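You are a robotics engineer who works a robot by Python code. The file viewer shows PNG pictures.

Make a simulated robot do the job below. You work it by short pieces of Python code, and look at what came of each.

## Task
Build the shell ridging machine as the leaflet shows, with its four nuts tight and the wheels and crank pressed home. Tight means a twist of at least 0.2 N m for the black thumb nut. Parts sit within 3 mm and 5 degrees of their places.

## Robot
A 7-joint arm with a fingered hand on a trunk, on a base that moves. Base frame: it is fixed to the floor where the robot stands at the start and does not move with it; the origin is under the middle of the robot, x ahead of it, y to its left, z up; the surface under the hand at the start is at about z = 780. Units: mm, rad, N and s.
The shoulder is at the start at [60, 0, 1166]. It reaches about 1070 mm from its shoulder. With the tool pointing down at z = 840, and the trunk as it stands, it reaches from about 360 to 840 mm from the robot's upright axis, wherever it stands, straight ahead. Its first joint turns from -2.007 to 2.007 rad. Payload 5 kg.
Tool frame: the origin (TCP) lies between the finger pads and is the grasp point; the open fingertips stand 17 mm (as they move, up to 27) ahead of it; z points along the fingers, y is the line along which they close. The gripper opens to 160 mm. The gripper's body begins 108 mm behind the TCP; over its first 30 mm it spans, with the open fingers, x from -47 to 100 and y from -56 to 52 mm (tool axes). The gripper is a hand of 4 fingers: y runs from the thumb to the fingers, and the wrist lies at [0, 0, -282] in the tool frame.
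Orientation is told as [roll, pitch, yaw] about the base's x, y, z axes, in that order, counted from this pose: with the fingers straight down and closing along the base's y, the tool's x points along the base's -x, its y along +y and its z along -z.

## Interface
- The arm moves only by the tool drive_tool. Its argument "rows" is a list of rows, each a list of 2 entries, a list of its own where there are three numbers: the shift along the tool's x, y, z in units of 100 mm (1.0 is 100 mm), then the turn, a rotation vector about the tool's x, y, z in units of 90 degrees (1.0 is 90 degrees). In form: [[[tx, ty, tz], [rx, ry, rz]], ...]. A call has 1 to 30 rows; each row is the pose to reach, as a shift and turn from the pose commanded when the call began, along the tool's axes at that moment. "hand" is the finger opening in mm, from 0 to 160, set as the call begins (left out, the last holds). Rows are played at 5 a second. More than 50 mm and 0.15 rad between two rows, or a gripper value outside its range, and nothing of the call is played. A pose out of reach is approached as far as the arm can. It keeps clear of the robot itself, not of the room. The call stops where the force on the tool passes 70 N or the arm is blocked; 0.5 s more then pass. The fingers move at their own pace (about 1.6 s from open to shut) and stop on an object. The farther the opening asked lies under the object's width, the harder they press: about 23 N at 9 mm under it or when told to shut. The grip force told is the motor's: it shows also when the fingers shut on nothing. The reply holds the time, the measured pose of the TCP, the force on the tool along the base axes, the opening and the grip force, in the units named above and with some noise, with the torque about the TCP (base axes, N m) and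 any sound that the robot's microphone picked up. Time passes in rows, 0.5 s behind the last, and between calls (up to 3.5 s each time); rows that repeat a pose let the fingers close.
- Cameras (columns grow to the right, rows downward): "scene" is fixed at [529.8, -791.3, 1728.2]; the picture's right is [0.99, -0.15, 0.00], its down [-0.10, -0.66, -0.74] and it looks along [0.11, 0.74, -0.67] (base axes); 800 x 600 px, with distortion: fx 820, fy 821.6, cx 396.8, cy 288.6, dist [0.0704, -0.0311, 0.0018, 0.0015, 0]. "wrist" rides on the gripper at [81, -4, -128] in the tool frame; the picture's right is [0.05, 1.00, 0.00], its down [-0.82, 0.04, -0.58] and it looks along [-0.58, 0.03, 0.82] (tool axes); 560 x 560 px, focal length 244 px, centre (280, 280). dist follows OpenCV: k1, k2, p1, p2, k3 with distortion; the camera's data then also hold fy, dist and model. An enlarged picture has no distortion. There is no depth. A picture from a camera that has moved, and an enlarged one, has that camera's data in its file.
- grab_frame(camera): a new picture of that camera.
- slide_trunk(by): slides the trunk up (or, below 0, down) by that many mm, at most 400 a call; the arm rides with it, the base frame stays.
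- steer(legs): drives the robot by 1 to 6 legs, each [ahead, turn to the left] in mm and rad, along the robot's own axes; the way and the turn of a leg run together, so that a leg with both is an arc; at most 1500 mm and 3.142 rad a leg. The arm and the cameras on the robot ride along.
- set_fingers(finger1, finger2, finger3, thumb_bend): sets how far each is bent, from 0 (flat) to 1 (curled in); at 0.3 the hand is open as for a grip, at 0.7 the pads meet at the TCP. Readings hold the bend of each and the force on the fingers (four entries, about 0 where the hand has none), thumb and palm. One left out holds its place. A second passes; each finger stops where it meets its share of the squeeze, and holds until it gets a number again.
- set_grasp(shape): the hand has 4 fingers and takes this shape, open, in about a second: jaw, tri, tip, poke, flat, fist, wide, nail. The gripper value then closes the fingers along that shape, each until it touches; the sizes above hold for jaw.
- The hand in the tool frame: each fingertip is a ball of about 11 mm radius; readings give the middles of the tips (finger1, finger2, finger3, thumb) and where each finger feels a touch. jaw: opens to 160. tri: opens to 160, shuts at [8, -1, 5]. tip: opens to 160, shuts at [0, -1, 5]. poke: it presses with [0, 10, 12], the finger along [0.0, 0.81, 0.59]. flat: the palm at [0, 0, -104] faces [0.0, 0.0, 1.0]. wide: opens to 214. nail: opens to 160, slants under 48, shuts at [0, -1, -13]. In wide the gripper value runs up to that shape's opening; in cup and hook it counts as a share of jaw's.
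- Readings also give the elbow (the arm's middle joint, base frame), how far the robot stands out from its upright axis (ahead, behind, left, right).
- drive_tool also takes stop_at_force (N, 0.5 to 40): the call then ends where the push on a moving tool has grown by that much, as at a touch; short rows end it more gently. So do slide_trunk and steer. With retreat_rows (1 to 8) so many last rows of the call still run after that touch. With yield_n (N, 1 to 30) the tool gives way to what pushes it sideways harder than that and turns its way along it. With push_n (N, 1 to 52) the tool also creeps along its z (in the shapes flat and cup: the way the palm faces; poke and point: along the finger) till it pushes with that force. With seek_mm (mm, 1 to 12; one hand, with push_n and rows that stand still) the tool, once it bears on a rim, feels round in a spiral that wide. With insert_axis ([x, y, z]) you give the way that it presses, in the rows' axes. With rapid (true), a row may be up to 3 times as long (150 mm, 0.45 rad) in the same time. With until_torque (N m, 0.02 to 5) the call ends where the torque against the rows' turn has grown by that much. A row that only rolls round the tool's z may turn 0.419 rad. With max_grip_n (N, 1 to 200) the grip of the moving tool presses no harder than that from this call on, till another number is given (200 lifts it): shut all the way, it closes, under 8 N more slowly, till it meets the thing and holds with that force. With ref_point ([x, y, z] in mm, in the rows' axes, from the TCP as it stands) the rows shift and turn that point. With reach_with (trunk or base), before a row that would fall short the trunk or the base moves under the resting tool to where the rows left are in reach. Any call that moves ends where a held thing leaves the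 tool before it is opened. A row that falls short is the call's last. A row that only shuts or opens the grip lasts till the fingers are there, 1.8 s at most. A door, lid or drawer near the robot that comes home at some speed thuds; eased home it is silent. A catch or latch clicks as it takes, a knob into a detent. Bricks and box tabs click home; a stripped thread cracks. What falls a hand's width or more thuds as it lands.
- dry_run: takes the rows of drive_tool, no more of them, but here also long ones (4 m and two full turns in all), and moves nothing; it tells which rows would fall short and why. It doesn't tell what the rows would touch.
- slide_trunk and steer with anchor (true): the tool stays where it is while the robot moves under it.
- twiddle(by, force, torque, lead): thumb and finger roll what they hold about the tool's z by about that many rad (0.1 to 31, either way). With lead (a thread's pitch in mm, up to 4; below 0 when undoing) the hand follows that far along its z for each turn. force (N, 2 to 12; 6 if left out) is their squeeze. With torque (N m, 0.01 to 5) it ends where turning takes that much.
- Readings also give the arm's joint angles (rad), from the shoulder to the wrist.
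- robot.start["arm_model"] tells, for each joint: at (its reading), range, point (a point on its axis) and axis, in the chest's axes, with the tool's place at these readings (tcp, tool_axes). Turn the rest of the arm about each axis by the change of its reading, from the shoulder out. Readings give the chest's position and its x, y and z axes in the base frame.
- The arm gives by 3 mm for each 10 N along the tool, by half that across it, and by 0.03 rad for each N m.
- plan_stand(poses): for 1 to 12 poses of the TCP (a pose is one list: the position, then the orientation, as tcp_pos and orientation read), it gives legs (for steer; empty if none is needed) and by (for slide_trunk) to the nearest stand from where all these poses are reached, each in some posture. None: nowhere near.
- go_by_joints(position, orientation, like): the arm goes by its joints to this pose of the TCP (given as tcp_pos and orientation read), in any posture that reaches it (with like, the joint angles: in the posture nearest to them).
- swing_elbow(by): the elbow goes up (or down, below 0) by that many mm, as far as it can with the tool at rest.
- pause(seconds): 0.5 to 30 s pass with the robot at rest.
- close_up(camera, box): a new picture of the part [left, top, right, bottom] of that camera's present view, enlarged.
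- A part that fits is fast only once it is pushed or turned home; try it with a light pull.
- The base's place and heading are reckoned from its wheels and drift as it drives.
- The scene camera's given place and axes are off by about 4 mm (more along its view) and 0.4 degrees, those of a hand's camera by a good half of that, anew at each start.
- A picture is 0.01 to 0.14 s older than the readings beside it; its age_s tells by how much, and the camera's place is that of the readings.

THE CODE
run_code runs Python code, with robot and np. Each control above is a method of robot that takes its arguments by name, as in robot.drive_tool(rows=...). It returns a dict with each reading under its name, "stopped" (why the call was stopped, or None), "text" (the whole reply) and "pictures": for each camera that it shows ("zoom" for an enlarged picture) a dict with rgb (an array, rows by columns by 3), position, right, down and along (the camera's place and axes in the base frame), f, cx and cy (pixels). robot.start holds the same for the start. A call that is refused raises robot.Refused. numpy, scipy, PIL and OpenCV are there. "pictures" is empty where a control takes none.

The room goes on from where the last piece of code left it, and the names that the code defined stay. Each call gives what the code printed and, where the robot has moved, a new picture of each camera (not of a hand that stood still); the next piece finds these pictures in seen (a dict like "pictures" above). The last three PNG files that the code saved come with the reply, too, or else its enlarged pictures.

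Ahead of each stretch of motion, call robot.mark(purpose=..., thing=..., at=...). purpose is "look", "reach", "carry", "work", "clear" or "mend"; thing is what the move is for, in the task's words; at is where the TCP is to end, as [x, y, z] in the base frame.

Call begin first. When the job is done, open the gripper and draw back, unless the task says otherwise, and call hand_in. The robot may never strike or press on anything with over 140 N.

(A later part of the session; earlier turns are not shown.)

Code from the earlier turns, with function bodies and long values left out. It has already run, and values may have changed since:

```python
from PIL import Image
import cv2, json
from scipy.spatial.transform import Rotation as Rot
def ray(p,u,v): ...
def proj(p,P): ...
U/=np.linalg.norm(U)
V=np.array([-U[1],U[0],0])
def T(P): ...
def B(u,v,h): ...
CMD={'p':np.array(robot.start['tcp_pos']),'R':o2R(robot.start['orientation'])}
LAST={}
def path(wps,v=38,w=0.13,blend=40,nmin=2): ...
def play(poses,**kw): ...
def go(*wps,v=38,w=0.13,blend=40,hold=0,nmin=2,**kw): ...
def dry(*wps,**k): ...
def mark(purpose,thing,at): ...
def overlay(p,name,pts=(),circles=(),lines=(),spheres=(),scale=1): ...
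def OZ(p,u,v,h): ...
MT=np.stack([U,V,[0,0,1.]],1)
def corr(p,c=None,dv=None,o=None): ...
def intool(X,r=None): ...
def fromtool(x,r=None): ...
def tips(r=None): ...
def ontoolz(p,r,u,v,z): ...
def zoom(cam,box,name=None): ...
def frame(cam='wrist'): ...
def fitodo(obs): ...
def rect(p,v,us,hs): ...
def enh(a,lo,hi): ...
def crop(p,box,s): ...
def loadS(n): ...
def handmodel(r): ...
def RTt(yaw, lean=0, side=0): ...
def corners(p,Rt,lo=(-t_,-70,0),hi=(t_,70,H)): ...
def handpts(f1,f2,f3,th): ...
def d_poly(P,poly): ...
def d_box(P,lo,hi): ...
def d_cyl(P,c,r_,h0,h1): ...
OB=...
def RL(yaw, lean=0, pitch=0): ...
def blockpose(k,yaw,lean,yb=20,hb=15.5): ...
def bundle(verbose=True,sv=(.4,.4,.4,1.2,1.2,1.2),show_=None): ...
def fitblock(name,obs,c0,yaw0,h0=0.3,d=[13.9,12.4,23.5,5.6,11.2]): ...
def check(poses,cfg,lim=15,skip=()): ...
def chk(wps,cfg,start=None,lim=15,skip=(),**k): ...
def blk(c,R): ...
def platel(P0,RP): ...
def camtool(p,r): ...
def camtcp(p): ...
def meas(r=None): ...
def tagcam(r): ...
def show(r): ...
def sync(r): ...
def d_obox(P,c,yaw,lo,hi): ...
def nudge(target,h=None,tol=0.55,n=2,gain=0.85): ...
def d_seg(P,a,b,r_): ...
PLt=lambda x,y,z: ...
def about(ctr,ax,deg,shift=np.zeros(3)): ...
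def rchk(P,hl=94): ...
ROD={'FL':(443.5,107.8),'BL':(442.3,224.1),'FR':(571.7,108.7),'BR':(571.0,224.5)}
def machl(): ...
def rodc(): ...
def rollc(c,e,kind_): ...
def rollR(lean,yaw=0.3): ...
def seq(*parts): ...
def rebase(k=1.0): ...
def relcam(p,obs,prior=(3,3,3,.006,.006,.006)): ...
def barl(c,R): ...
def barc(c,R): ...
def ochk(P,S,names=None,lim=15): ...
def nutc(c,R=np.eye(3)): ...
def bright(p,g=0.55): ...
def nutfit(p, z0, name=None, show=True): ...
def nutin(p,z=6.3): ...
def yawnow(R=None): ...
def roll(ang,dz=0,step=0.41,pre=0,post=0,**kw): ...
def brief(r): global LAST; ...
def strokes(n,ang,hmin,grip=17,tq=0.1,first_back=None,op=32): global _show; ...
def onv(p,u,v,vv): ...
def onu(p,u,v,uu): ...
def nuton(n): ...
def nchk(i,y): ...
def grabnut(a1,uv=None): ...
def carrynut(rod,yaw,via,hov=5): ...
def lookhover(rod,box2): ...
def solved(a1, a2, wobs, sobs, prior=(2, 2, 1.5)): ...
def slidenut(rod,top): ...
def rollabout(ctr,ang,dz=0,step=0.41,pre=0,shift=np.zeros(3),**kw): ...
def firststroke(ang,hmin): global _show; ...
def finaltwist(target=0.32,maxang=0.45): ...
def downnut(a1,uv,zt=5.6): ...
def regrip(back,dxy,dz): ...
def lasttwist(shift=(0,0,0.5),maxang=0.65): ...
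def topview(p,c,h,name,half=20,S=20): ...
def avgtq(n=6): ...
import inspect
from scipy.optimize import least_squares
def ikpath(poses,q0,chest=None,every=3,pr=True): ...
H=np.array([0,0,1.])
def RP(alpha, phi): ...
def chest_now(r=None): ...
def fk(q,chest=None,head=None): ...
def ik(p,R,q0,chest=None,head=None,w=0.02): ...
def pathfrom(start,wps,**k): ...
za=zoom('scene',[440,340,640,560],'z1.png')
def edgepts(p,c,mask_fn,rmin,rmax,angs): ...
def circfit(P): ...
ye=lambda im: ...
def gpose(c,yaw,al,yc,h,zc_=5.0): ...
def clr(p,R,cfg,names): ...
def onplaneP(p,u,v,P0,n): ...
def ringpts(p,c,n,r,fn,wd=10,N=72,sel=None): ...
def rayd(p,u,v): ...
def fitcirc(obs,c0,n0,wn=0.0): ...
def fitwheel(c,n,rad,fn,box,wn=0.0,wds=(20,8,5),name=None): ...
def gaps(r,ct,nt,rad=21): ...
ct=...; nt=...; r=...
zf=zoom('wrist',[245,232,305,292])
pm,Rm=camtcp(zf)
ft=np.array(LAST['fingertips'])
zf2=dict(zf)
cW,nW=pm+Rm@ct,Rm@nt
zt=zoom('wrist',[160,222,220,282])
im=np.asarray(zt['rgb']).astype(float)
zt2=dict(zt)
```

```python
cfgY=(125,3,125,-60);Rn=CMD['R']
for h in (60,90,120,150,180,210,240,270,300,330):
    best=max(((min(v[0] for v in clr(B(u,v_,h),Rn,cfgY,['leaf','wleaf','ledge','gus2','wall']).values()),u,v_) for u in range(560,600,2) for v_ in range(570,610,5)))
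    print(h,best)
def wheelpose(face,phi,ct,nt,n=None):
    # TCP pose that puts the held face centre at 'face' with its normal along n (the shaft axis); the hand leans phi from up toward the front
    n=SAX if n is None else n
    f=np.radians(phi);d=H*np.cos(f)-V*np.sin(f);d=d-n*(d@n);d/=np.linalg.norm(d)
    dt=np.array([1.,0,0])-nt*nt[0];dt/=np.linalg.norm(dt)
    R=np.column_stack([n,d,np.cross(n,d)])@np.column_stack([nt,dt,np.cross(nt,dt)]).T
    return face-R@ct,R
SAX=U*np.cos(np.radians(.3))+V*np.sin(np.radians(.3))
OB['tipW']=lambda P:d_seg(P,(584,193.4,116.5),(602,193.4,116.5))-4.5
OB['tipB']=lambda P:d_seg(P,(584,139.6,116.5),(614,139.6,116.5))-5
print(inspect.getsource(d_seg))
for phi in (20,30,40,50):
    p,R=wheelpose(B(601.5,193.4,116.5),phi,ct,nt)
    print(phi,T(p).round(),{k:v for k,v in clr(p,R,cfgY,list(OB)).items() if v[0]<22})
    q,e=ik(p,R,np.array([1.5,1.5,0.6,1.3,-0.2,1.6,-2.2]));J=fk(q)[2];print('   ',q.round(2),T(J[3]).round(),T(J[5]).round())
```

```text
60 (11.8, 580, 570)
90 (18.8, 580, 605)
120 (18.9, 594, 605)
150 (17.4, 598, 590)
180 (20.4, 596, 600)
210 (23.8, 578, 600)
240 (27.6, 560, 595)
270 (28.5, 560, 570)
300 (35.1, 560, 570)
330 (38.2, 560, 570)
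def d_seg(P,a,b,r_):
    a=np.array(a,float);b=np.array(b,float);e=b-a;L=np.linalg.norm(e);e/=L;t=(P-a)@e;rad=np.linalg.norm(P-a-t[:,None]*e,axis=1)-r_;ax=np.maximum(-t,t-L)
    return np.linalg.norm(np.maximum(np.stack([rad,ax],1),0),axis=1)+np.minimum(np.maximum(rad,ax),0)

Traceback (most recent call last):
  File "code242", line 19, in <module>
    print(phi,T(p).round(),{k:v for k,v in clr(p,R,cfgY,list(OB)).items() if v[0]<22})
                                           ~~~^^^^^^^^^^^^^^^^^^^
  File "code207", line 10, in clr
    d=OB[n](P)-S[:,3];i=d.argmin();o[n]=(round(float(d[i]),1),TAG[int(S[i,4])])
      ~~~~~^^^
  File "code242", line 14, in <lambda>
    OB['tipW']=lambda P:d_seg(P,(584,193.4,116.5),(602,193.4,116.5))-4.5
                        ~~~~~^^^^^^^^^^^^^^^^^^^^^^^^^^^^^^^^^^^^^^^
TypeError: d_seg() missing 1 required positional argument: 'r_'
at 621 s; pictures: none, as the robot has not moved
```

```python
OB['tipW']=lambda P:d_seg(P,(584,193.4,116.5),(602,193.4,116.5),4.5)
OB['tipB']=lambda P:d_seg(P,(584,139.6,116.5),(617,139.6,116.5),5)
cs=corr(seen['scene']|{'ep':2})['position']
def segd(a,b,c,d):
    t=np.linspace(0,1,60)[:,None];return np.min(np.linalg.norm((a+(b-a)*t)[:,None]-(c+(d-c)*t)[None],axis=2))
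for phi in (20,30,40,50,60):
    p,R=wheelpose(B(601.5,193.4,116.5),phi,ct,nt)
    print(phi,T(p).round(),{k:v for k,v in clr(p,R,cfgY,list(OB)).items() if v[0]<22})
    q,e=ik(p,R,np.array([1.5,1.5,0.6,1.3,-0.2,1.6,-2.2]));J=fk(q)[2];print('   ',q.round(2),T(J[3]).round(),T(J[5]).round(),'view',segd(cs,B(602,193,116),J[3],J[5]).round(),segd(cs,B(602,193,116),J[1],J[3]).round())
```

```text
20 [605. 218. 127.] {'pot': (12.4, 'block'), 'plateR': (8.9, 'thumb'), 'rodBR': (16.5, 'f2'), 'barR': (11.3, 'f2'), 'onBR': (10.1, 'f2'), 'tipW': (14.9, 'f2'), 'tipB': (-1.9, 'thumb')}
    [ 1.2  1.4  0.5  1.1 -0.3  1.8 -1.8] [673. -61. 507.] [855. 178. 251.] view 56.0 104.0
30 [605. 216. 131.] {'pot': (15.3, 'block'), 'plateR': (8.8, 'thumb'), 'rodBR': (16.8, 'f2'), 'barR': (11.3, 'f2'), 'onBR': (8.2, 'f2'), 'tipW': (14.9, 'f2'), 'tipB': (1.0, 'thumb')}
    [ 1.3  1.4  0.5  1.1 -0.3  1.8 -1.9] [683. -85. 509.] [855. 155. 246.] view 38.0 93.0
40 [605. 213. 135.] {'pot': (17.8, 'block'), 'plateR': (8.8, 'thumb'), 'rodBR': (17.4, 'f2'), 'barR': (11.3, 'f2'), 'onBR': (7.9, 'f2'), 'tipW': (14.9, 'f2'), 'tipB': (6.0, 'thumb')}
    [ 1.4  1.5  0.6  1.2 -0.2  1.7 -2.1] [ 692. -109.  504.] [855. 133. 237.] view 16.0 84.0
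50 [605. 210. 138.] {'pot': (19.9, 'block'), 'plateR': (8.8, 'thumb'), 'rodBR': (18.6, 'f2'), 'barR': (11.3, 'f2'), 'onBR': (8.9, 'f2'), 'tipW': (14.9, 'f2'), 'tipB': (11.6, 'thumb')}
    [ 1.4  1.5  0.6  1.2 -0.2  1.7 -2.2] [ 700. -132.  493.] [855. 113. 225.] view 11.0 80.0
60 [605. 206. 141.] {'pot': (21.5, 'block'), 'plateR': (8.8, 'thumb'), 'rodBR': (20.3, 'f2'), 'barR': (11.6, 'f2'), 'onBR': (10.6, 'f2'), 'tipW': (14.9, 'f2'), 'tipB': (17.9, 'thumb')}
    [ 1.5  1.6  0.7  1.2 -0.2  1.7 -2.4] [ 704. -153.  476.] [855.  96. 209.] view 36.0 86.0
at 621 s; pictures: none, as the robot has not moved
```

```python
ph,Rh=wheelpose(B(632.5,193.6,116.5),50,ct,nt)
def Rmix(R1,R2,f): return Rot.from_rotvec(Rot.from_matrix(R2@R1.T).as_rotvec()*f).as_matrix()@R1
wA=[(B(577,585,62),Rn),(B(589,603,115),Rn),(B(594,601,172),Rn),(B(573,598,228),Rn),(B(562,582,285),Rn),(B(575,520,325),Rn)]
wB=[(B(615,380,310),Rmix(Rn,Rh,0.35)),(ph+U*14+H*85+V*30,Rmix(Rn,Rh,0.85)),(ph,Rh)]
m=chk(wA+wB,cfgY,lim=20,skip=('table','foot'),blend=25)
dry(*(wA+wB))
ps=path(wA+wB,v=30,w=0.1,blend=25);print(len(ps))
Q=ikpath(ps,np.array(LAST['joint angles']),chest_now(),every=4)
```

```text
clear: {'leaf': (2.3, 'wrist', [575.0, 579.0, 30.0]), 'gus2': (14.8, 'f1', [575.0, 579.0, 30.0]), 'ledge': (7.6, 'thumb', [575.0, 579.0, 30.0]), 'wleaf': (17.1, 'thumb', [569.0, 592.0, 249.0]), 'pot': (17.5, 'palm', [636.0, 210.0, 138.0]), 'wick': (16.9, 'thumb', [636.0, 210.0, 138.0])}
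25 every row is in reach

31
[575. 580.  37.] [ 0.6  1.5  0.5  0.7 -0.6  0.6 -2. ] e0.0 elb [507. 108. 475.] wr [577. 448. 286.]
[592. 602. 144.] [ 0.6  1.4  0.5  0.7 -0.7  0.8 -2.1] e0.0 elb [507. 108. 526.] wr [593. 470. 392.]
[567. 589. 259.] [ 0.7  1.1  0.5  0.9 -0.7  0.8 -2. ] e0.0 elb [506.  85. 625.] wr [569. 457. 508.]
[580. 504. 323.] [ 0.8  0.9  0.6  1.3 -0.6  0.8 -2. ] e0.0 elb [533.  13. 714.] wr [594. 378. 574.]
[606. 411. 313.] [ 1.1  0.9  0.7  1.3 -0.4  1.  -2.2] e0.0 elb [589. -40. 705.] wr [693. 314. 563.]
[626. 337. 283.] [ 1.2  1.1  0.7  1.3 -0.3  1.3 -2.2] e0.0 elb [636. -74. 665.] wr [782. 256. 503.]
[642. 272. 243.] [ 1.4  1.2  0.7  1.2 -0.3  1.6 -2.3] e0.0 elb [ 674. -101.  603.] wr [855. 192. 409.]
[640. 220. 166.] [ 1.4  1.5  0.6  1.1 -0.3  1.8 -2.3] e0.0 elb [ 696. -121.  509.] wr [886. 128. 268.]
[636. 210. 138.] [ 1.4  1.5  0.6  1.1 -0.3  1.8 -2.3] e0.0 elb [ 696. -123.  479.] wr [886. 113. 225.]
at 621 s; pictures: scene, wrist
```

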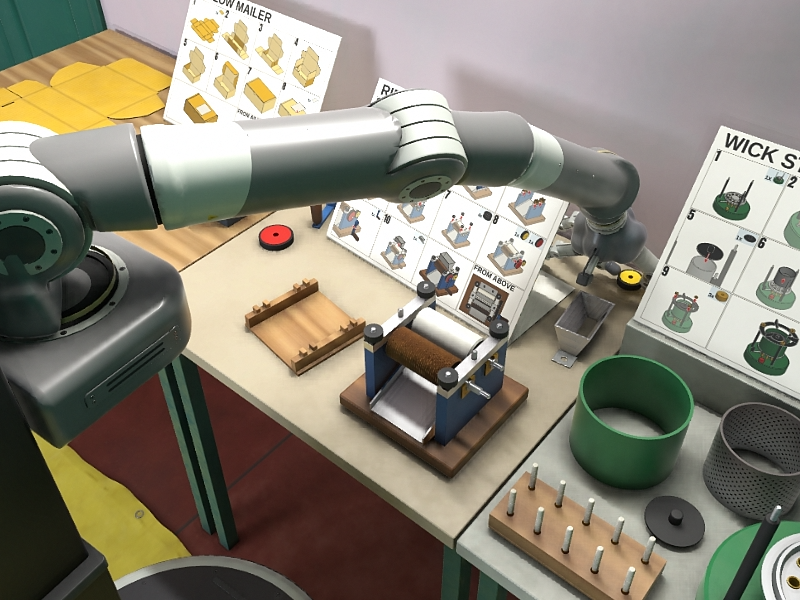

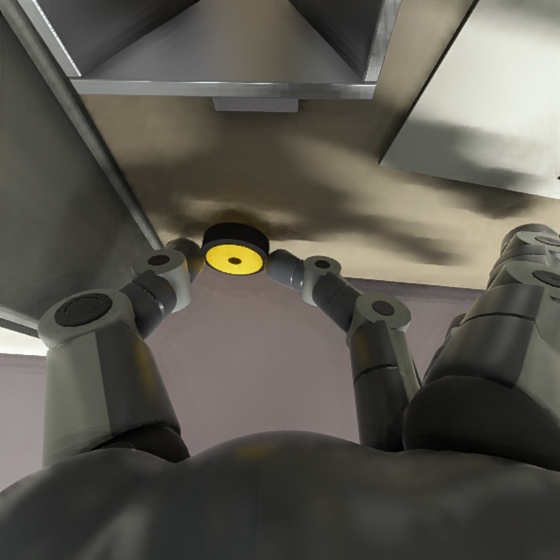

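```python
ph,Rh=wheelpose(B(631,193.6,116.5),50,ct,nt)
wA=[(B(579.5,582,44),Rn),(B(583,594,80),Rn),(B(591,603,120),Rn),(B(594,601,172),Rn),(B(573,598,228),Rn),(B(562,582,285),Rn),(B(575,520,325),Rn)]
wB=[(B(612,380,310),Rmix(Rn,Rh,0.35)),(ph+U*6+H*85+V*30,Rmix(Rn,Rh,0.85)),(ph,Rh)]
m=chk(wA+wB,cfgY,lim=20,skip=('table','foot'),blend=25)
ps=path(wA+wB,v=29,w=0.1,blend=25);print(len(ps))
ct0,nt0=ct.copy(),nt.copy()
if m>1.5:
    r=play(ps[:8])
    pm,Rm=meas()
    ct,nt,wz=fitwheel(pm+Rm@ct,Rm@nt,17.23,ye,[180,200,290,310],wn=0,wds=(20,8,5));print('shift',(ct-ct0).round(2))
    if np.linalg.norm(ct-ct0)<0.6 and not r['stopped']:
        r=play(ps[8:]);print(r['fingertips'],r.get('touch'))
        pm,Rm=meas()
        ct,nt,wz=fitwheel(pm+Rm@ct,Rm@nt,17.23,ye,[180,200,290,310],wn=0,wds=(20,8,5),name='z2.png');print('shift',(ct-ct0).round(2))
```

```text
clear: {'leaf': (2.6, 'wrist', [575.0, 579.0, 30.0]), 'gus2': (14.9, 'f1', [575.0, 579.0, 30.0]), 'ledge': (7.3, 'thumb', [575.0, 579.0, 30.0]), 'wleaf': (17.1, 'thumb', [570.0, 593.0, 244.0]), 'pot': (17.5, 'palm', [634.0, 210.0, 138.0]), 'wick': (17.3, 'thumb', [634.0, 210.0, 138.0])}
32
t 623.4 stop: None | T [576.3 596.8 222.1] meas-cmd [-0.1 -1.   1.8] [0.07, -0.1, 0.06] | F(uvz) [-0.3  0.8  0.9] [-0.02, 0.04, 0.02] | w 173.4 3.3 [0.1, 2.9, 0.0, 0.0, 3.0, 0.0]
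   q [0.637, 1.232, 0.524, 0.853, -0.635, 0.792, -2.054] elbow [516.6 100.3 594.2] chest [ 335.1 -289.1  498.9]
   > touch: [-, [1.7, -5.9, 3.3], -, [0.0, -47.9, 6.1]]
   > joints allow a turn about the tool's z of: [5.76, -1.047]
face [603.1 600.3 219. ] n [-0.018, -0.007, 1.0] e 0.014 tcp [576.3 596.8 222.1] in tool [0.17, -26.88, 4.17] [-0.464, -0.009, -0.886]
shift [-0.1  0.   0.1]
t 628.6 stop: None | T [631.1 209.5 135.8] meas-cmd [-3.2 -0.3 -2.4] [-0.27, -0.31, 0.13] | F(uvz) [ 1.  -0.7 -0.4] [0.01, 0.0, 0.02] | w 173.1 2.8 [0.0, 2.5, 0.1, 0.0, 2.9, 0.1]
   q [1.415, 1.538, 0.611, 1.059, -0.279, 1.792, -2.274] elbow [ 702.8 -122.1  475.5] chest [ 335.2 -287.6  500.1]
   > touch: [-, [2.5, -6.0, 4.5], -, [-0.1, -47.5, 6.1]]
   > joints allow a turn about the tool's z of: [6.283, -1.047]
[[30.5, 125.6, -15.7], [-0.2, 3.0, 0.8], [-30.2, 126.4, -16.1], [0.2, -57.2, 4.6]] [None, [2.5, -6.0, 4.5], None, [-0.1, -47.5, 6.1]]
face [627.7 192.9 114.6] n [0.999, -0.017, 0.042] e 0.148 tcp [631.1 209.5 135.8] in tool [0.75, -26.78, 4.04] [-0.426, 0.001, -0.905]
shift [ 0.5  0.1 -0.1]
at 629 s; pictures: scene, wrist, z2.png
```

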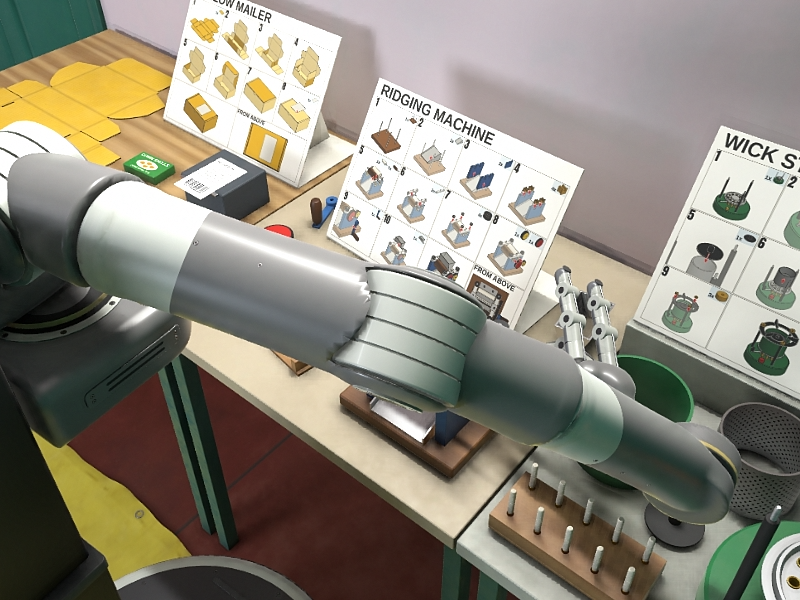

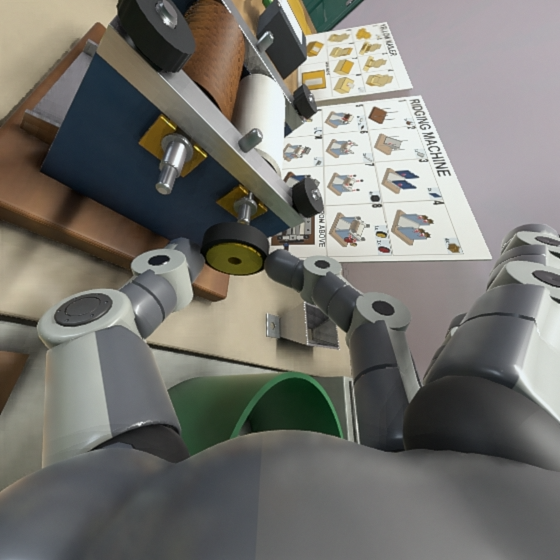

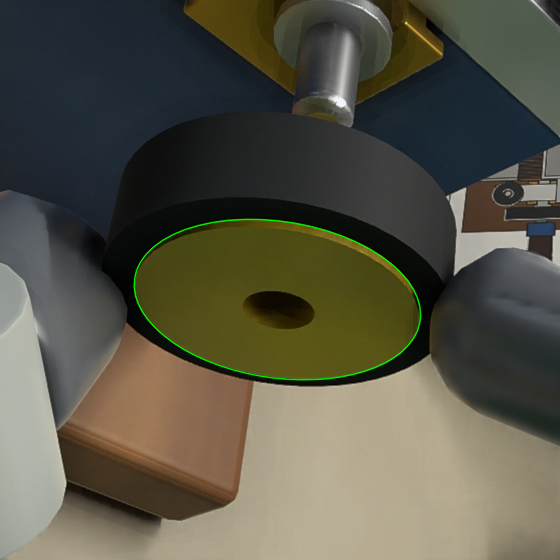

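```python
a1=zoom('wrist',[120,110,270,260],'z1.png');a2=zoom('wrist',[220,70,350,230],'z2.png');a3=zoom('wrist',[20,0,230,210],'z3.png')
```

```text
at 629 s; pictures: z1.png, z2.png, z3.png
```

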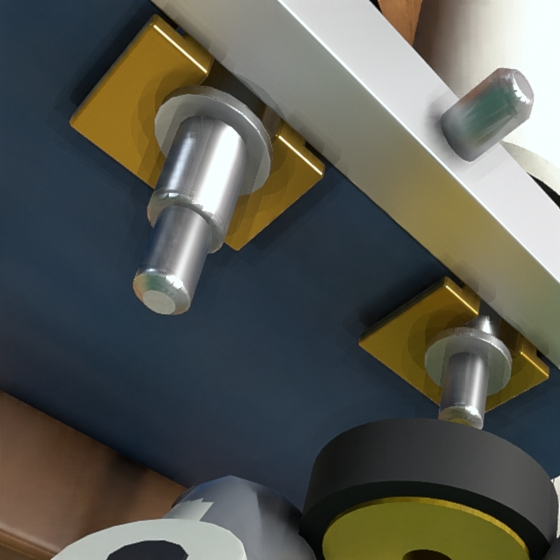

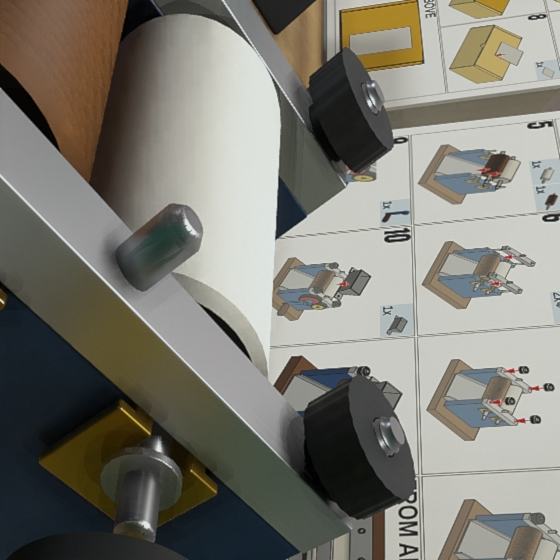

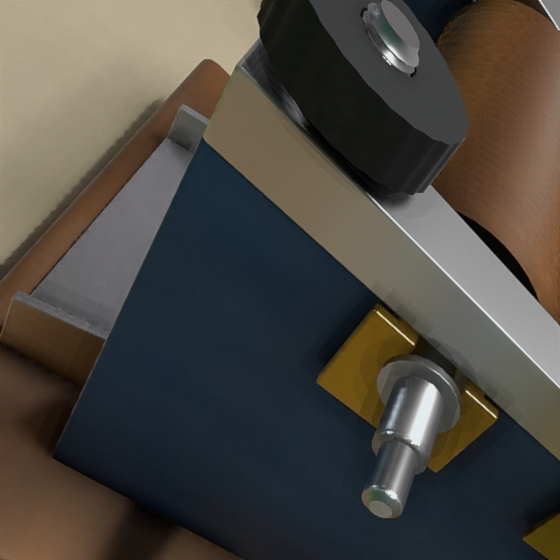

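```python
def multicam(L,prior=(4,4,4,.01,.01,.01),sig=None):
    # L: (pic,P,u,v) all from one wrist pose; returns a function that corrects pictures
    def mk(p,x):
        c=corr(p);q=dict(c);Q=Rot.from_rotvec(x[3:]).as_matrix();q['position']=c['position']+MT@x[:3]
        for k in ('right','down','along'): q[k]=Q@c[k]
        q['fixed']=True;return q
    def f(x):
        o=[]
        for i,(p,P,u,v) in enumerate(L):
            q=mk(p,x);D=(P-q['position'])@q['along'];o+=list((np.ravel(proj(q,P))-[u,v])*D/q['f']/(sig[i] if sig else 0.3))
        return np.r_[o,x/np.array(prior)]
    s=least_squares(f,np.zeros(6),x_scale=[1,1,1,.01,.01,.01])
    print('cam shift',s.x[:3].round(2).tolist(),np.degrees(s.x[3:]@MT).round(2).tolist(),'res/sig',np.linalg.norm(f(s.x)[:-6].reshape(-1,2),axis=1).round(1))
    return lambda p:mk(p,s.x)
L=[(a3,B(*ROD['FR'],157),398,21),(a2,B(*ROD['BR'],157),393,433),(a2,B(*ROD['BL'],157),376,95),(a2,B(571.4,166.6,151.3),190,219),(a3,B(580.7,97,24.5),54,457),(a3,B(580.7,96.8,124.5),203,138)]
fx=multicam(L,sig=[.3,.3,.4,.8,.8,.8])
b1=fx(a1)
def hit(p,u,v,P0,n):
    o,d=ray(corr(p),u,v);return T(o+d*((P0-o)@n)/(d@n))
for nm,(u,v) in dict(btip=(158,301),bcol=(212,144),wcol=(468,364),wtip=(461,424)).items():
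    print(nm,'on h116.5',hit(b1,u,v,B(0,0,116.5),H).round(1),'on v',hit(b1,u,v,B(0,139.6 if nm[0]=='b' else 193.4,0),V).round(1))
print('block corners',[hit(b1,u,v,B(583.5,0,0),U).round(1) for u,v in ((69,122),(236,251),(325,170),(156,22),(359,342),(446,283),(549,376))])
print('scene btip',[OZ(za,260,157,h).round(1) for h in (116,116.5,117)],'wtip',OZ(za,298,79,116.5).round(1))
def shaftc(v0,kind,u0=587.5,h=116.5):
    c=lambda u:B(u,v0+(u-595)*0.0052,h)
    if kind=='w': return [(c(u0),SAX,8),(c(u0),SAX,4),(c(u0+13),SAX,4),(c(u0+14.6),SAX,2.4)]
    return [(c(u0),SAX,8),(c(u0),SAX,5),(c(u0+13.5),SAX,5),(c(u0+28),SAX,4),(c(u0+29.6),SAX,2.4)]
overlay(b1,'z1.png',circles=shaftc(193.4,'w')+shaftc(139.6,'b'),scale=1.5)
```

```text
cam shift [2.42, 0.27, -1.04] [0.17, 0.31, 0.11] res/sig [0.7 1.1 0.9 1.6 1.5 0.3]
btip on h116.5 [617.3 140.9 116.5] on v [621.2 139.6 120.7]
bcol on h116.5 [585.4 140.4 116.5] on v [588.8 139.6 119.3]
wcol on h116.5 [586.3 193.9 116.5] on v [587.1 193.4 117.1]
wtip on h116.5 [600.5 194.2 116.5] on v [601.6 193.4 117.5]
block corners [array([583.5, 126.3, 100.8]), array([583.5, 154.2, 100.7]), array([583.5, 153.7, 125.3]), array([583.5, 126.6, 124.7]), array([583.5, 179.8, 101.4]), array([583.5, 179.7, 124.8]), array([583.5, 207.3, 124.9])]
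scene btip [array([615.6, 141.1, 116. ]), array([615.9, 140.7, 116.5]), array([616.1, 140.4, 117. ])] wtip [600.7 193.9 116.5]
at 629 s; pictures: z1.png
```

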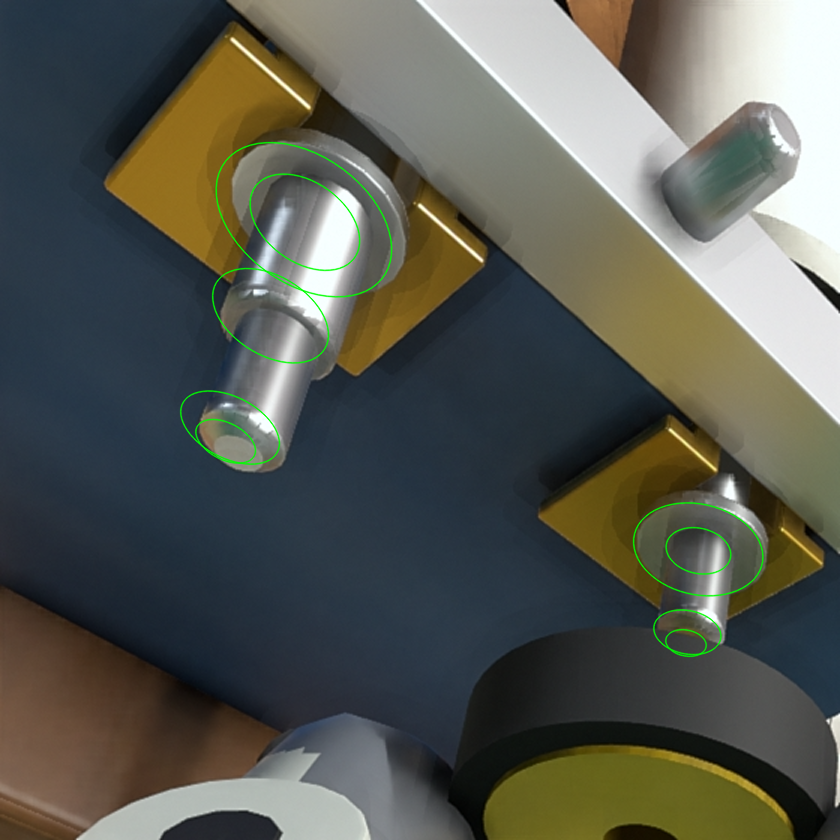

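```python
wz=zoom('wrist',[188,212,282,306]);pm,Rm=camtcp(wz)
c,n=pm+Rm@np.array([0.17,-26.88,4.17]),Rm@np.array([-0.464,-0.009,-0.886])
cy=np.ravel(proj(corr(wz),c))[1]
for wd in (6,4):
    E1=ringpts(wz,c,n,17.23,ye,wd,N=90,sel=lambda x:x[1]>cy-25);E2=ringpts(wz,c,n,4.34,ye,wd,N=30)
    c,n,e=fitcirc([(wz,E1,17.23,0),(wz,E2,4.34,0)],c,n,0)
ct,nt=(c-pm)@Rm,n@Rm;print(ct.round(2).tolist(),nt.round(3).tolist(),e)
overlay(wz,'z1.png',circles=[(c,n,17.23),(c,n,4.34),(c-n*1,n,21),(c-n*13.5,n,21)])
def fixedtcp(fx,p):
    q=fx(p);c0=corr(p);M0=np.stack([c0['right'],c0['down'],c0['along']],1);M1=np.stack([q['right'],q['down'],q['along']],1)
    u_,_,vt=np.linalg.svd(M1@np.linalg.inv(M0));Q=u_@vt;pm,Rm=camtcp(p)
    return q['position']+Q@(pm-c0['position']),Q@Rm
pf,Rf=fixedtcp(fx,wz);cf,nf=pf+Rf@ct,Rf@nt
print('face',T(cf).round(2),'n',(nf@MT).round(3).tolist(),'inner',T(cf-nf*14.5).round(2))
```

```text
[0.05, -26.94, 4.48] [-0.449, -0.006, -0.893] 0.0802875925444946
face [629.4 193.8 113.5] n [1.0, 0.0, 0.014] inner [614.9 193.8 113.3]
at 629 s; pictures: z1.png
```

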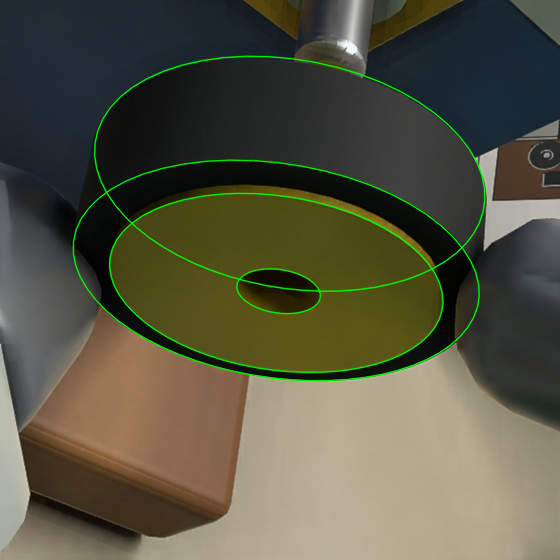

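```python
def relmove(pt,Rt,pf,Rf): return CMD['p']+(pt-pf),Rt@Rf.T@CMD['R']
WAX=lambda u:B(u,193.6+(u-587)*0.0052,116.9)
pt,Rt=wheelpose(WAX(619),50,ct,nt)
r=go(relmove(pt,Rt,pf,Rf),v=4)
def pnp_track(Lprev,fxprev,dshift,boxes):
    pass
a1=zoom('wrist',[110,120,270,280],'z1.png');a2=zoom('wrist',[220,70,360,240],'z2.png');a3=zoom('wrist',[10,0,230,220],'z3.png')
```

```text
t 630.0 stop: None | T [623.6 209.4 142.1] meas-cmd [-0.6 -0.2  0.6] [-0.09, -0.09, -0.28] | F(uvz) [-0.7 -0.2 -0.4] [-0.01, -0.02, 0.03] | w 173.1 3.2 [0.0, 2.5, 0.0, 0.0, 2.9, 0.0]
   q [1.426, 1.527, 0.618, 1.096, -0.264, 1.778, -2.272] elbow [ 702.8 -124.2  484.4] chest [ 335.2 -287.6  500.1]
   > touch: [-, [2.0, -6.0, 3.8], -, [0.3, -48.3, 6.6]]
   > joints allow a turn about the tool's z of: [6.283, -1.047]
at 630 s; pictures: scene, wrist, z1.png, z2.png, z3.png
```

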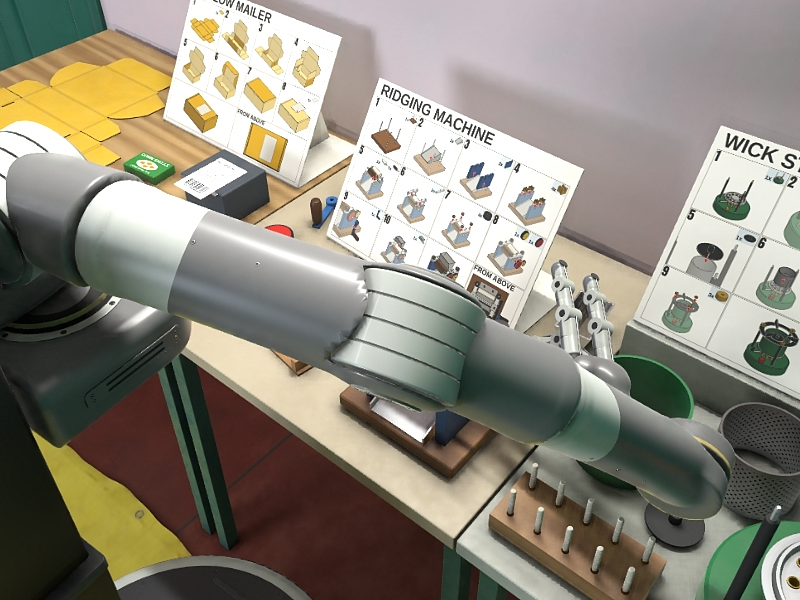

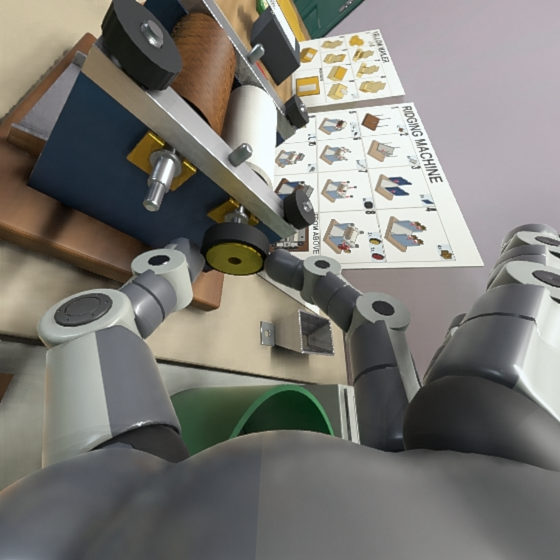

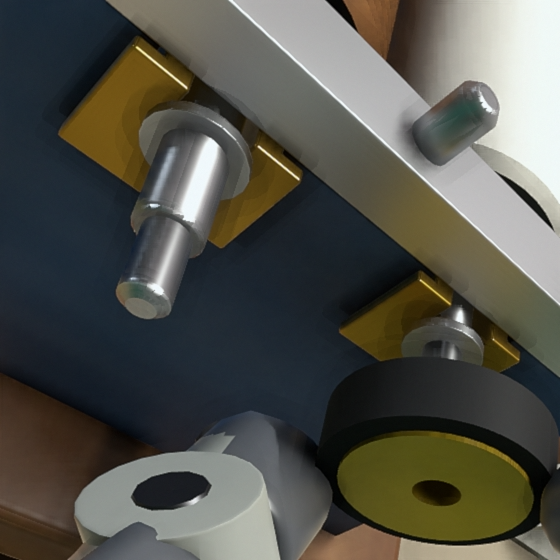

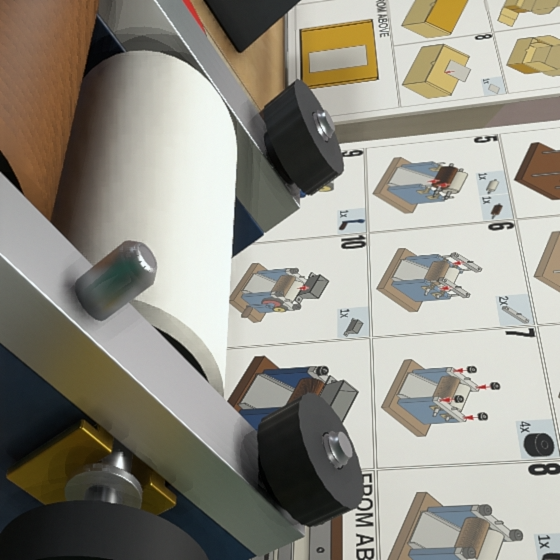

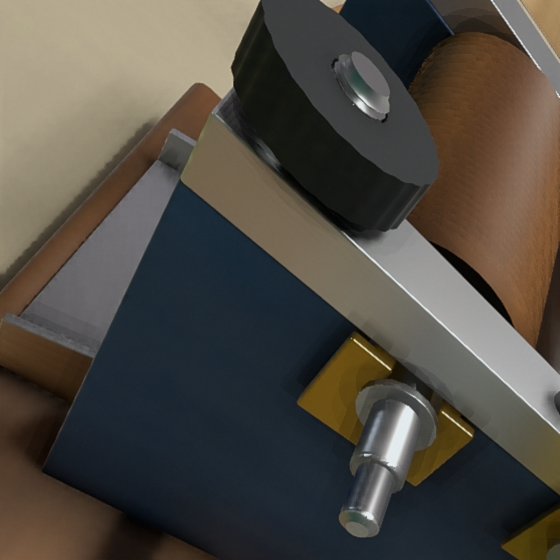

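```python
L=[(a3,B(*ROD['FR'],157),370,73),(a2,B(*ROD['BR'],157),343,445),(a2,B(*ROD['BL'],157),326,122),(a2,B(571.4,166.6,151.3),146,258),(a3,B(580.7,97,24.5),43,469),(a3,B(580.7,96.8,124.5),180,180),
   (a1,B(583.4,126.3,100.8),58,132),(a1,B(583.4,179.8,101.3),339,330),(a1,B(583.4,154.2,100.7),221,248)]
fx=multicam(L,sig=[.3,.3,.4,.8,.8,.8,.4,.4,.4])
wz=zoom('wrist',[188,212,282,306]);pm,Rm=camtcp(wz);c,n=pm+Rm@ct,Rm@nt
def fitheld(wz,ct,nt,rad,rh,fn):
    pm,Rm=camtcp(wz);c,n=pm+Rm@ct,Rm@nt;cy=np.ravel(proj(corr(wz),c))[1]
    for wd in (8,4):
        E1=ringpts(wz,c,n,rad,fn,wd,N=90,sel=lambda x:x[1]>cy-25);E2=ringpts(wz,c,n,rh,fn,wd,N=30)
        c,n,e=fitcirc([(wz,E1,rad,0),(wz,E2,rh,0)],c,n,0)
    print('held',((c-pm)@Rm).round(2).tolist(),(n@Rm).round(3).tolist(),round(e,3));return (c-pm)@Rm,n@Rm
ct,nt=fitheld(wz,ct,nt,17.23,4.34,ye)
pf,Rf=fixedtcp(fx,wz);cf,nf=pf+Rf@ct,Rf@nt
print('face',T(cf).round(2),'n',(nf@MT).round(3).tolist(),'inner',T(cf-nf*14.5).round(2))
b1=fx(a1);print('wcol',hit(b1,443,345,B(0,0,116.9),H).round(1),'btip',hit(b1,140,307,B(0,0,116.9),H).round(1))
overlay(b1,'z1.png',circles=shaftc(193.64,'w',586.8,116.9)+shaftc(140.3,'b',586,116.9)+[(cf,nf,17.23),(cf-nf*14.5,nf,4.3)],scale=1.5)
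```

```text
cam shift [1.83, 0.23, -1.36] [0.29, 0.21, 0.02] res/sig [0.2 0.9 0.9 1.3 1.6 0.3 0.6 0.6 0.3]
held [0.04, -26.94, 4.5] [-0.448, -0.006, -0.894] 0.093
face [621.1 194.3 119.6] n [1.0, -0.004, -0.002] inner [606.6 194.4 119.7]
wcol [585.8 193.3 116.9] btip [617.8 140.5 116.9]
at 630 s; pictures: z1.png
```

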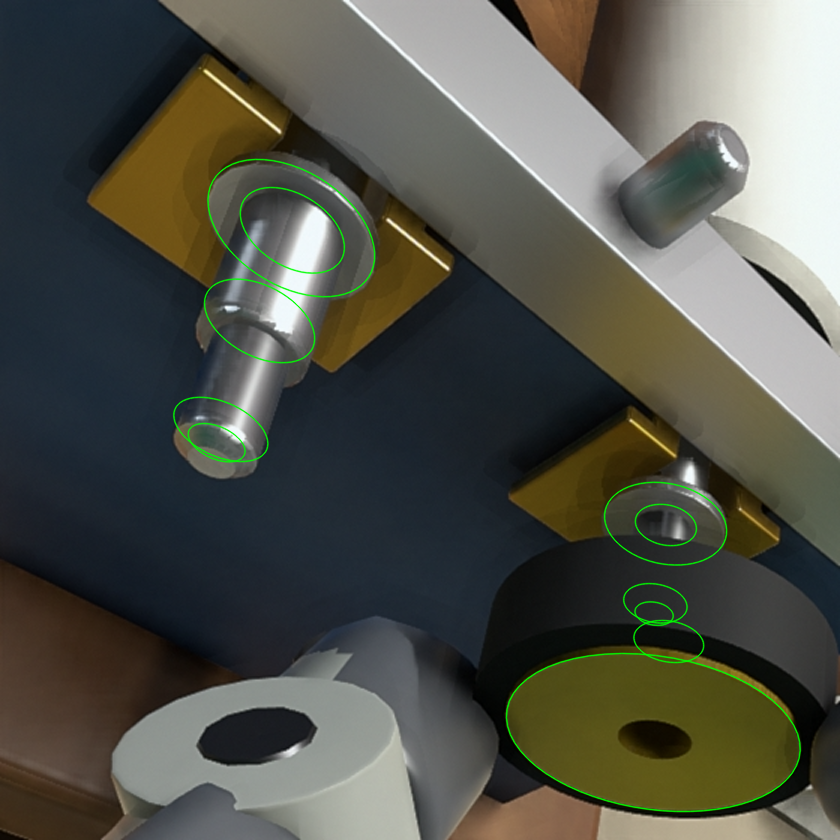

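```python
BOX={id(a1):[110,120,270,280],id(a2):[220,70,360,240],id(a3):[10,0,230,220]}
def track(L,BOX):
    new={};L2=[];B2={}
    for p,P,u,v in L:
        if id(p) not in new: new[id(p)]=zoom('wrist',BOX[id(p)]);B2[id(new[id(p)])]=BOX[id(p)]
        q=new[id(p)];g=lambda a:cv2.cvtColor(np.asarray(a['rgb']).astype(np.uint8),cv2.COLOR_RGB2GRAY)
        guess=np.array([u,v])+np.ravel(proj(corr(q),P))-np.ravel(proj(corr(p),P))
        x,st,er=cv2.calcOpticalFlowPyrLK(g(p),g(q),np.float32([[[u,v]]]),np.float32([[guess]]),winSize=(21,21),maxLevel=2,flags=cv2.OPTFLOW_USE_INITIAL_FLOW)
        L2.append((q,P,float(x[0,0,0]),float(x[0,0,1])))
    return L2,B2
SIG=[.3,.3,.4,.8,.8,.8,.4,.4,.4]
pt,Rt=wheelpose(WAX(618.6),50,ct,nt)
r=go(relmove(pt,Rt,pf,Rf),v=2,hold=1)
L,BOX=track(L,BOX);fx=multicam(L,sig=SIG)
wz=zoom('wrist',[188,212,282,306]);ct,nt=fitheld(wz,ct,nt,17.23,4.34,ye)
pf,Rf=fixedtcp(fx,wz);cf,nf=pf+Rf@ct,Rf@nt
print('face',T(cf).round(2),'n',(nf@MT).round(3).tolist(),'inner',T(cf-nf*14.5).round(2))
overlay(fx(L[-1][0]),'z1.png',circles=shaftc(193.64,'w',586.8,116.9)+[(cf,nf,17.23),(cf-nf*14.5,nf,4.3)],pts=[l[1] for l in L[-3:]],scale=1.5)
```

```text
t 631.1 stop: None | T [620.2 209.8 138.8] meas-cmd [-1.3  0.6  0.1] [0.29, 0.07, -0.4] | F(uvz) [ 0.3  0.5 -0.2] [-0.02, 0.06, 0.0] | w 173.1 2.1 [0.1, 2.6, 0.1, 0.0, 2.9, 0.1]
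   q [1.419, 1.532, 0.618, 1.094, -0.269, 1.782, -2.276] elbow [ 706.8 -122.   482.6] chest [ 335.2 -287.6  500.1]
   > touch: [-, [2.7, -6.0, 3.9], -, [0.1, -47.4, 5.9]]
   > joints allow a turn about the tool's z of: [6.283, -1.047]
cam shift [1.98, 0.77, -0.84] [0.08, 0.28, 0.2] res/sig [0.9 0.7 1.  1.4 1.9 0.6 0.1 0.5 0.1]
held [0.05, -26.94, 4.5] [-0.448, -0.006, -0.894] 0.096
face [617.6 194.6 116.6] n [1.0, 0.006, -0.004] inner [603.1 194.5 116.7]
at 631 s; pictures: scene, wrist, z1.png
```

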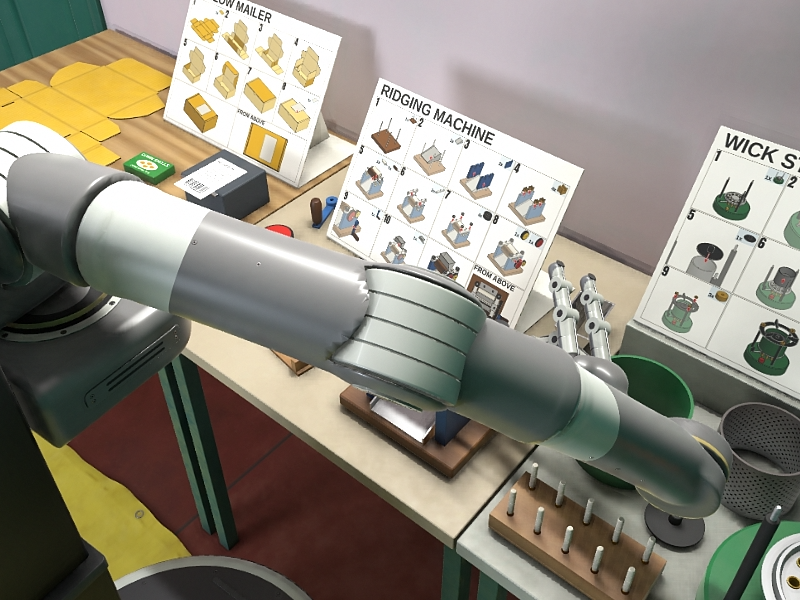

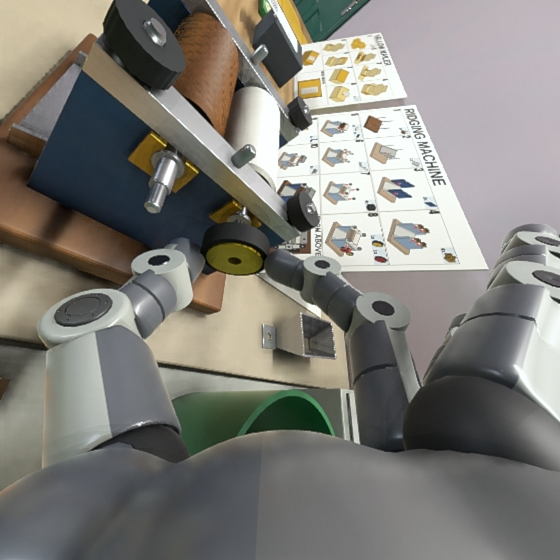

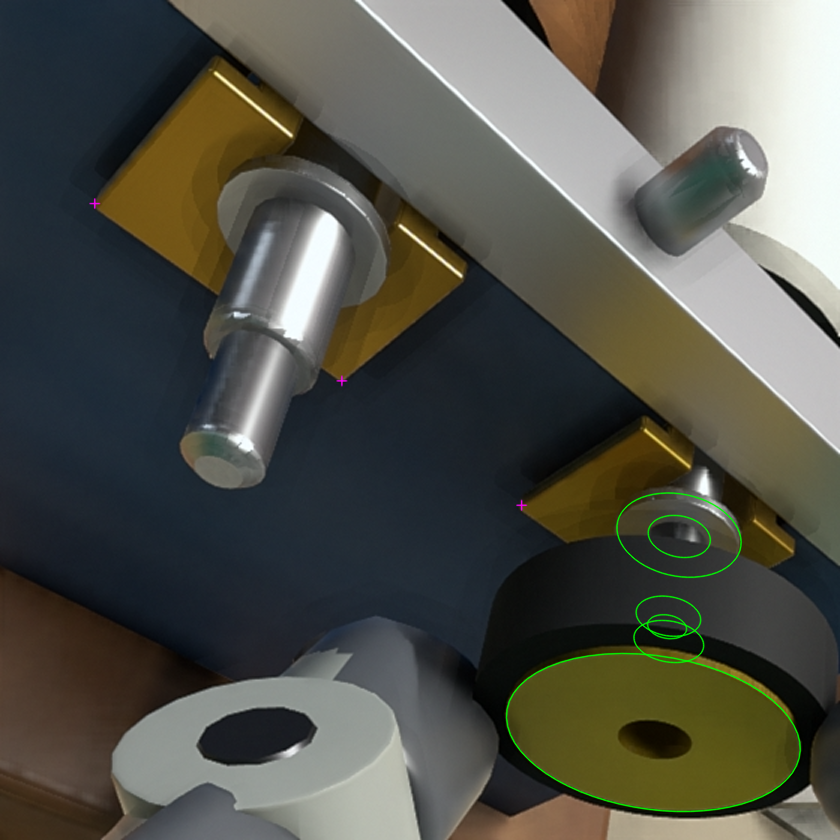

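```python
mark('work','yellow wheel',CMD['p']-SAX*17)
p0=CMD['p']-V*0.6+H*0.1
r=go((p0-SAX*1.0,None),(p0-SAX*17,None),v=1.6,blend=0,stop_at_force=4);print(r['fingertips'],r.get('touch'))
def status(rad=17.23,rh=4.34,fn=ye,box=[188,212,282,306],name='z1.png'):
    global L,BOX,fx,ct,nt,pf,Rf,cf,nf,wz
    L,BOX=track(L,BOX);fx=multicam(L,sig=SIG)
    wz=zoom('wrist',box);ct,nt=fitheld(wz,ct,nt,rad,rh,fn)
    pf,Rf=fixedtcp(fx,wz);cf,nf=pf+Rf@ct,Rf@nt
    print('face',T(cf).round(2),'n',(nf@MT).round(3).tolist(),'inner',T(cf-nf*14.5).round(2),'tcp',T(pf).round(1))
    overlay(fx(L[-1][0]),name,circles=[(cf,nf,rad)],pts=[l[1] for l in L[-3:]],scale=1.5)
status()
```

```text
t 634.1 stop: None | T [603.4 207.5 139.6] meas-cmd [-1.1 -1.1  0.8] [-0.06, -0.34, -0.33] | F(uvz) [0.9 2.8 0. ] [0.04, -0.03, 0.04] | w 173.1 2.9 [0.0, 4.3, 0.0, 0.1, 2.6, 0.1]
   q [1.433, 1.504, 0.618, 1.178, -0.234, 1.707, -2.251] elbow [ 707.7 -126.9  491.3] chest [ 335.4 -287.4  500.1]
   > touch: [-, [2.2, -6.4, 4.5], -, [0.0, -47.3, 5.1]]
   > joints allow a turn about the tool's z of: [6.283, -1.047]
[[30.5, 125.6, -15.7], [-0.2, 3.0, 0.8], [-30.2, 126.4, -16.1], [0.2, -57.2, 4.6]] [None, [2.2, -6.4, 4.5], None, [0.0, -47.3, 5.1]]
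cam shift [-2.72, -2.22, -5.47] [0.42, 0.99, -1.76] res/sig [ 2.7  3.7  6.   1.2  9.9  3.8  7.  24.8  5.8]
held [-0.18, -26.63, 4.15] [-0.438, -0.01, -0.899] 0.095
face [598.3 192.7 114.5] n [0.999, -0.038, -0.004] inner [583.8 193.2 114.6] tcp [602.4 208.2 136.2]
at 634 s; pictures: scene, wrist, z1.png
```

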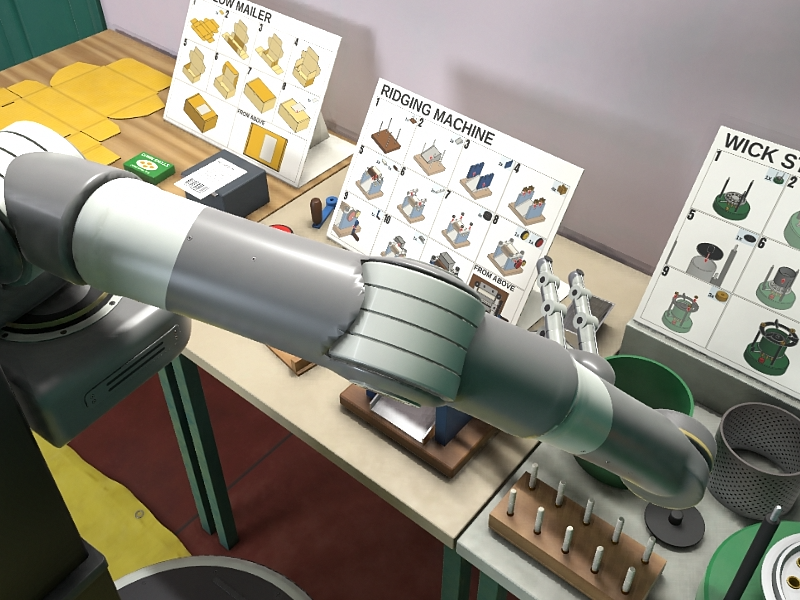

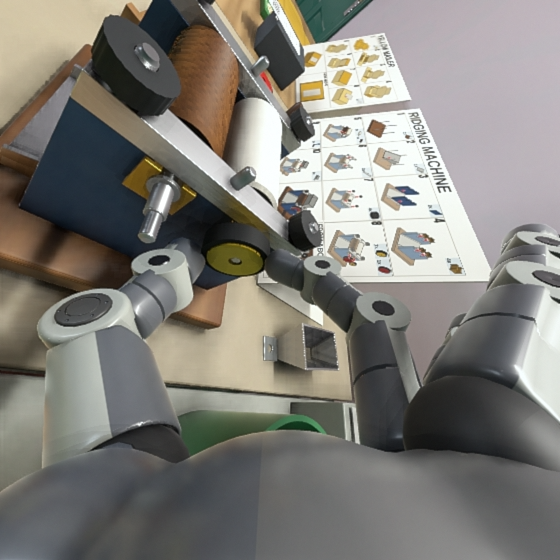

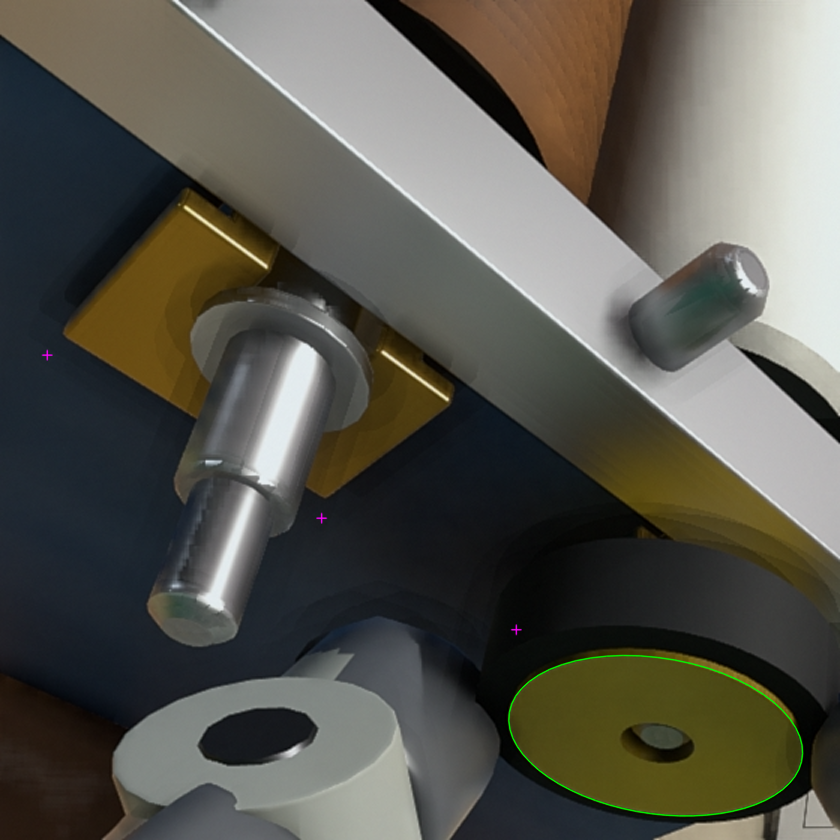

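```python
L=[l for i,l in enumerate(L) if i!=7];SIG=[s for i,s in enumerate(SIG) if i!=7]
for l in L: print(round(l[2],1),round(l[3],1),np.ravel(proj(corr(l[0]),l[1])).round(1))
L[-2]=(L[-2][0],L[-2][1],42.5,221);L[-1]=(L[-1][0],L[-1][1],217,331)
fx=multicam(L,sig=SIG);pf,Rf=fixedtcp(fx,wz);cf,nf=pf+Rf@ct,Rf@nt
print('face',T(cf).round(2),'n',(nf@MT).round(3).tolist(),'inner',T(cf-nf*14.5).round(2),'tcp',T(pf).round(1))
overlay(fx(L[0][0]),'z2.png',pts=[l[1] for l in L]);overlay(fx(L[1][0]),'z3.png',pts=[l[1] for l in L])
zz=zoom('wrist',[230,200,330,300]);im=np.asarray(zz['rgb']).astype(float);Image.fromarray(np.clip(255*(im/255)**0.6,0,255).astype(np.uint8)).save('z1.png')
```

```text
348.8 120.5 [353.6 146.2]
364.7 515.7 [362.  525.4]
333.3 143.7 [347.4 167.7]
157.4 336.1 [148.8 349.6]
23.1 526.2 [ 20. 539.]
152.7 244.3 [150.1 259.1]
42.9 220.3 [ 41.1 235. ]
216.9 331.2 [215.8 343.5]
cam shift [0.42, -2.05, -2.68] [0.37, 0.37, -1.5] res/sig [2.9 5.1 5.  1.4 4.8 1.7 1.7 0.5]
face [602.2 192.4 116.4] n [0.999, -0.033, 0.007] inner [587.7 192.9 116.3] tcp [605.9 207.9 138.1]
at 634 s; pictures: z2.png, z3.png, z1.png
```

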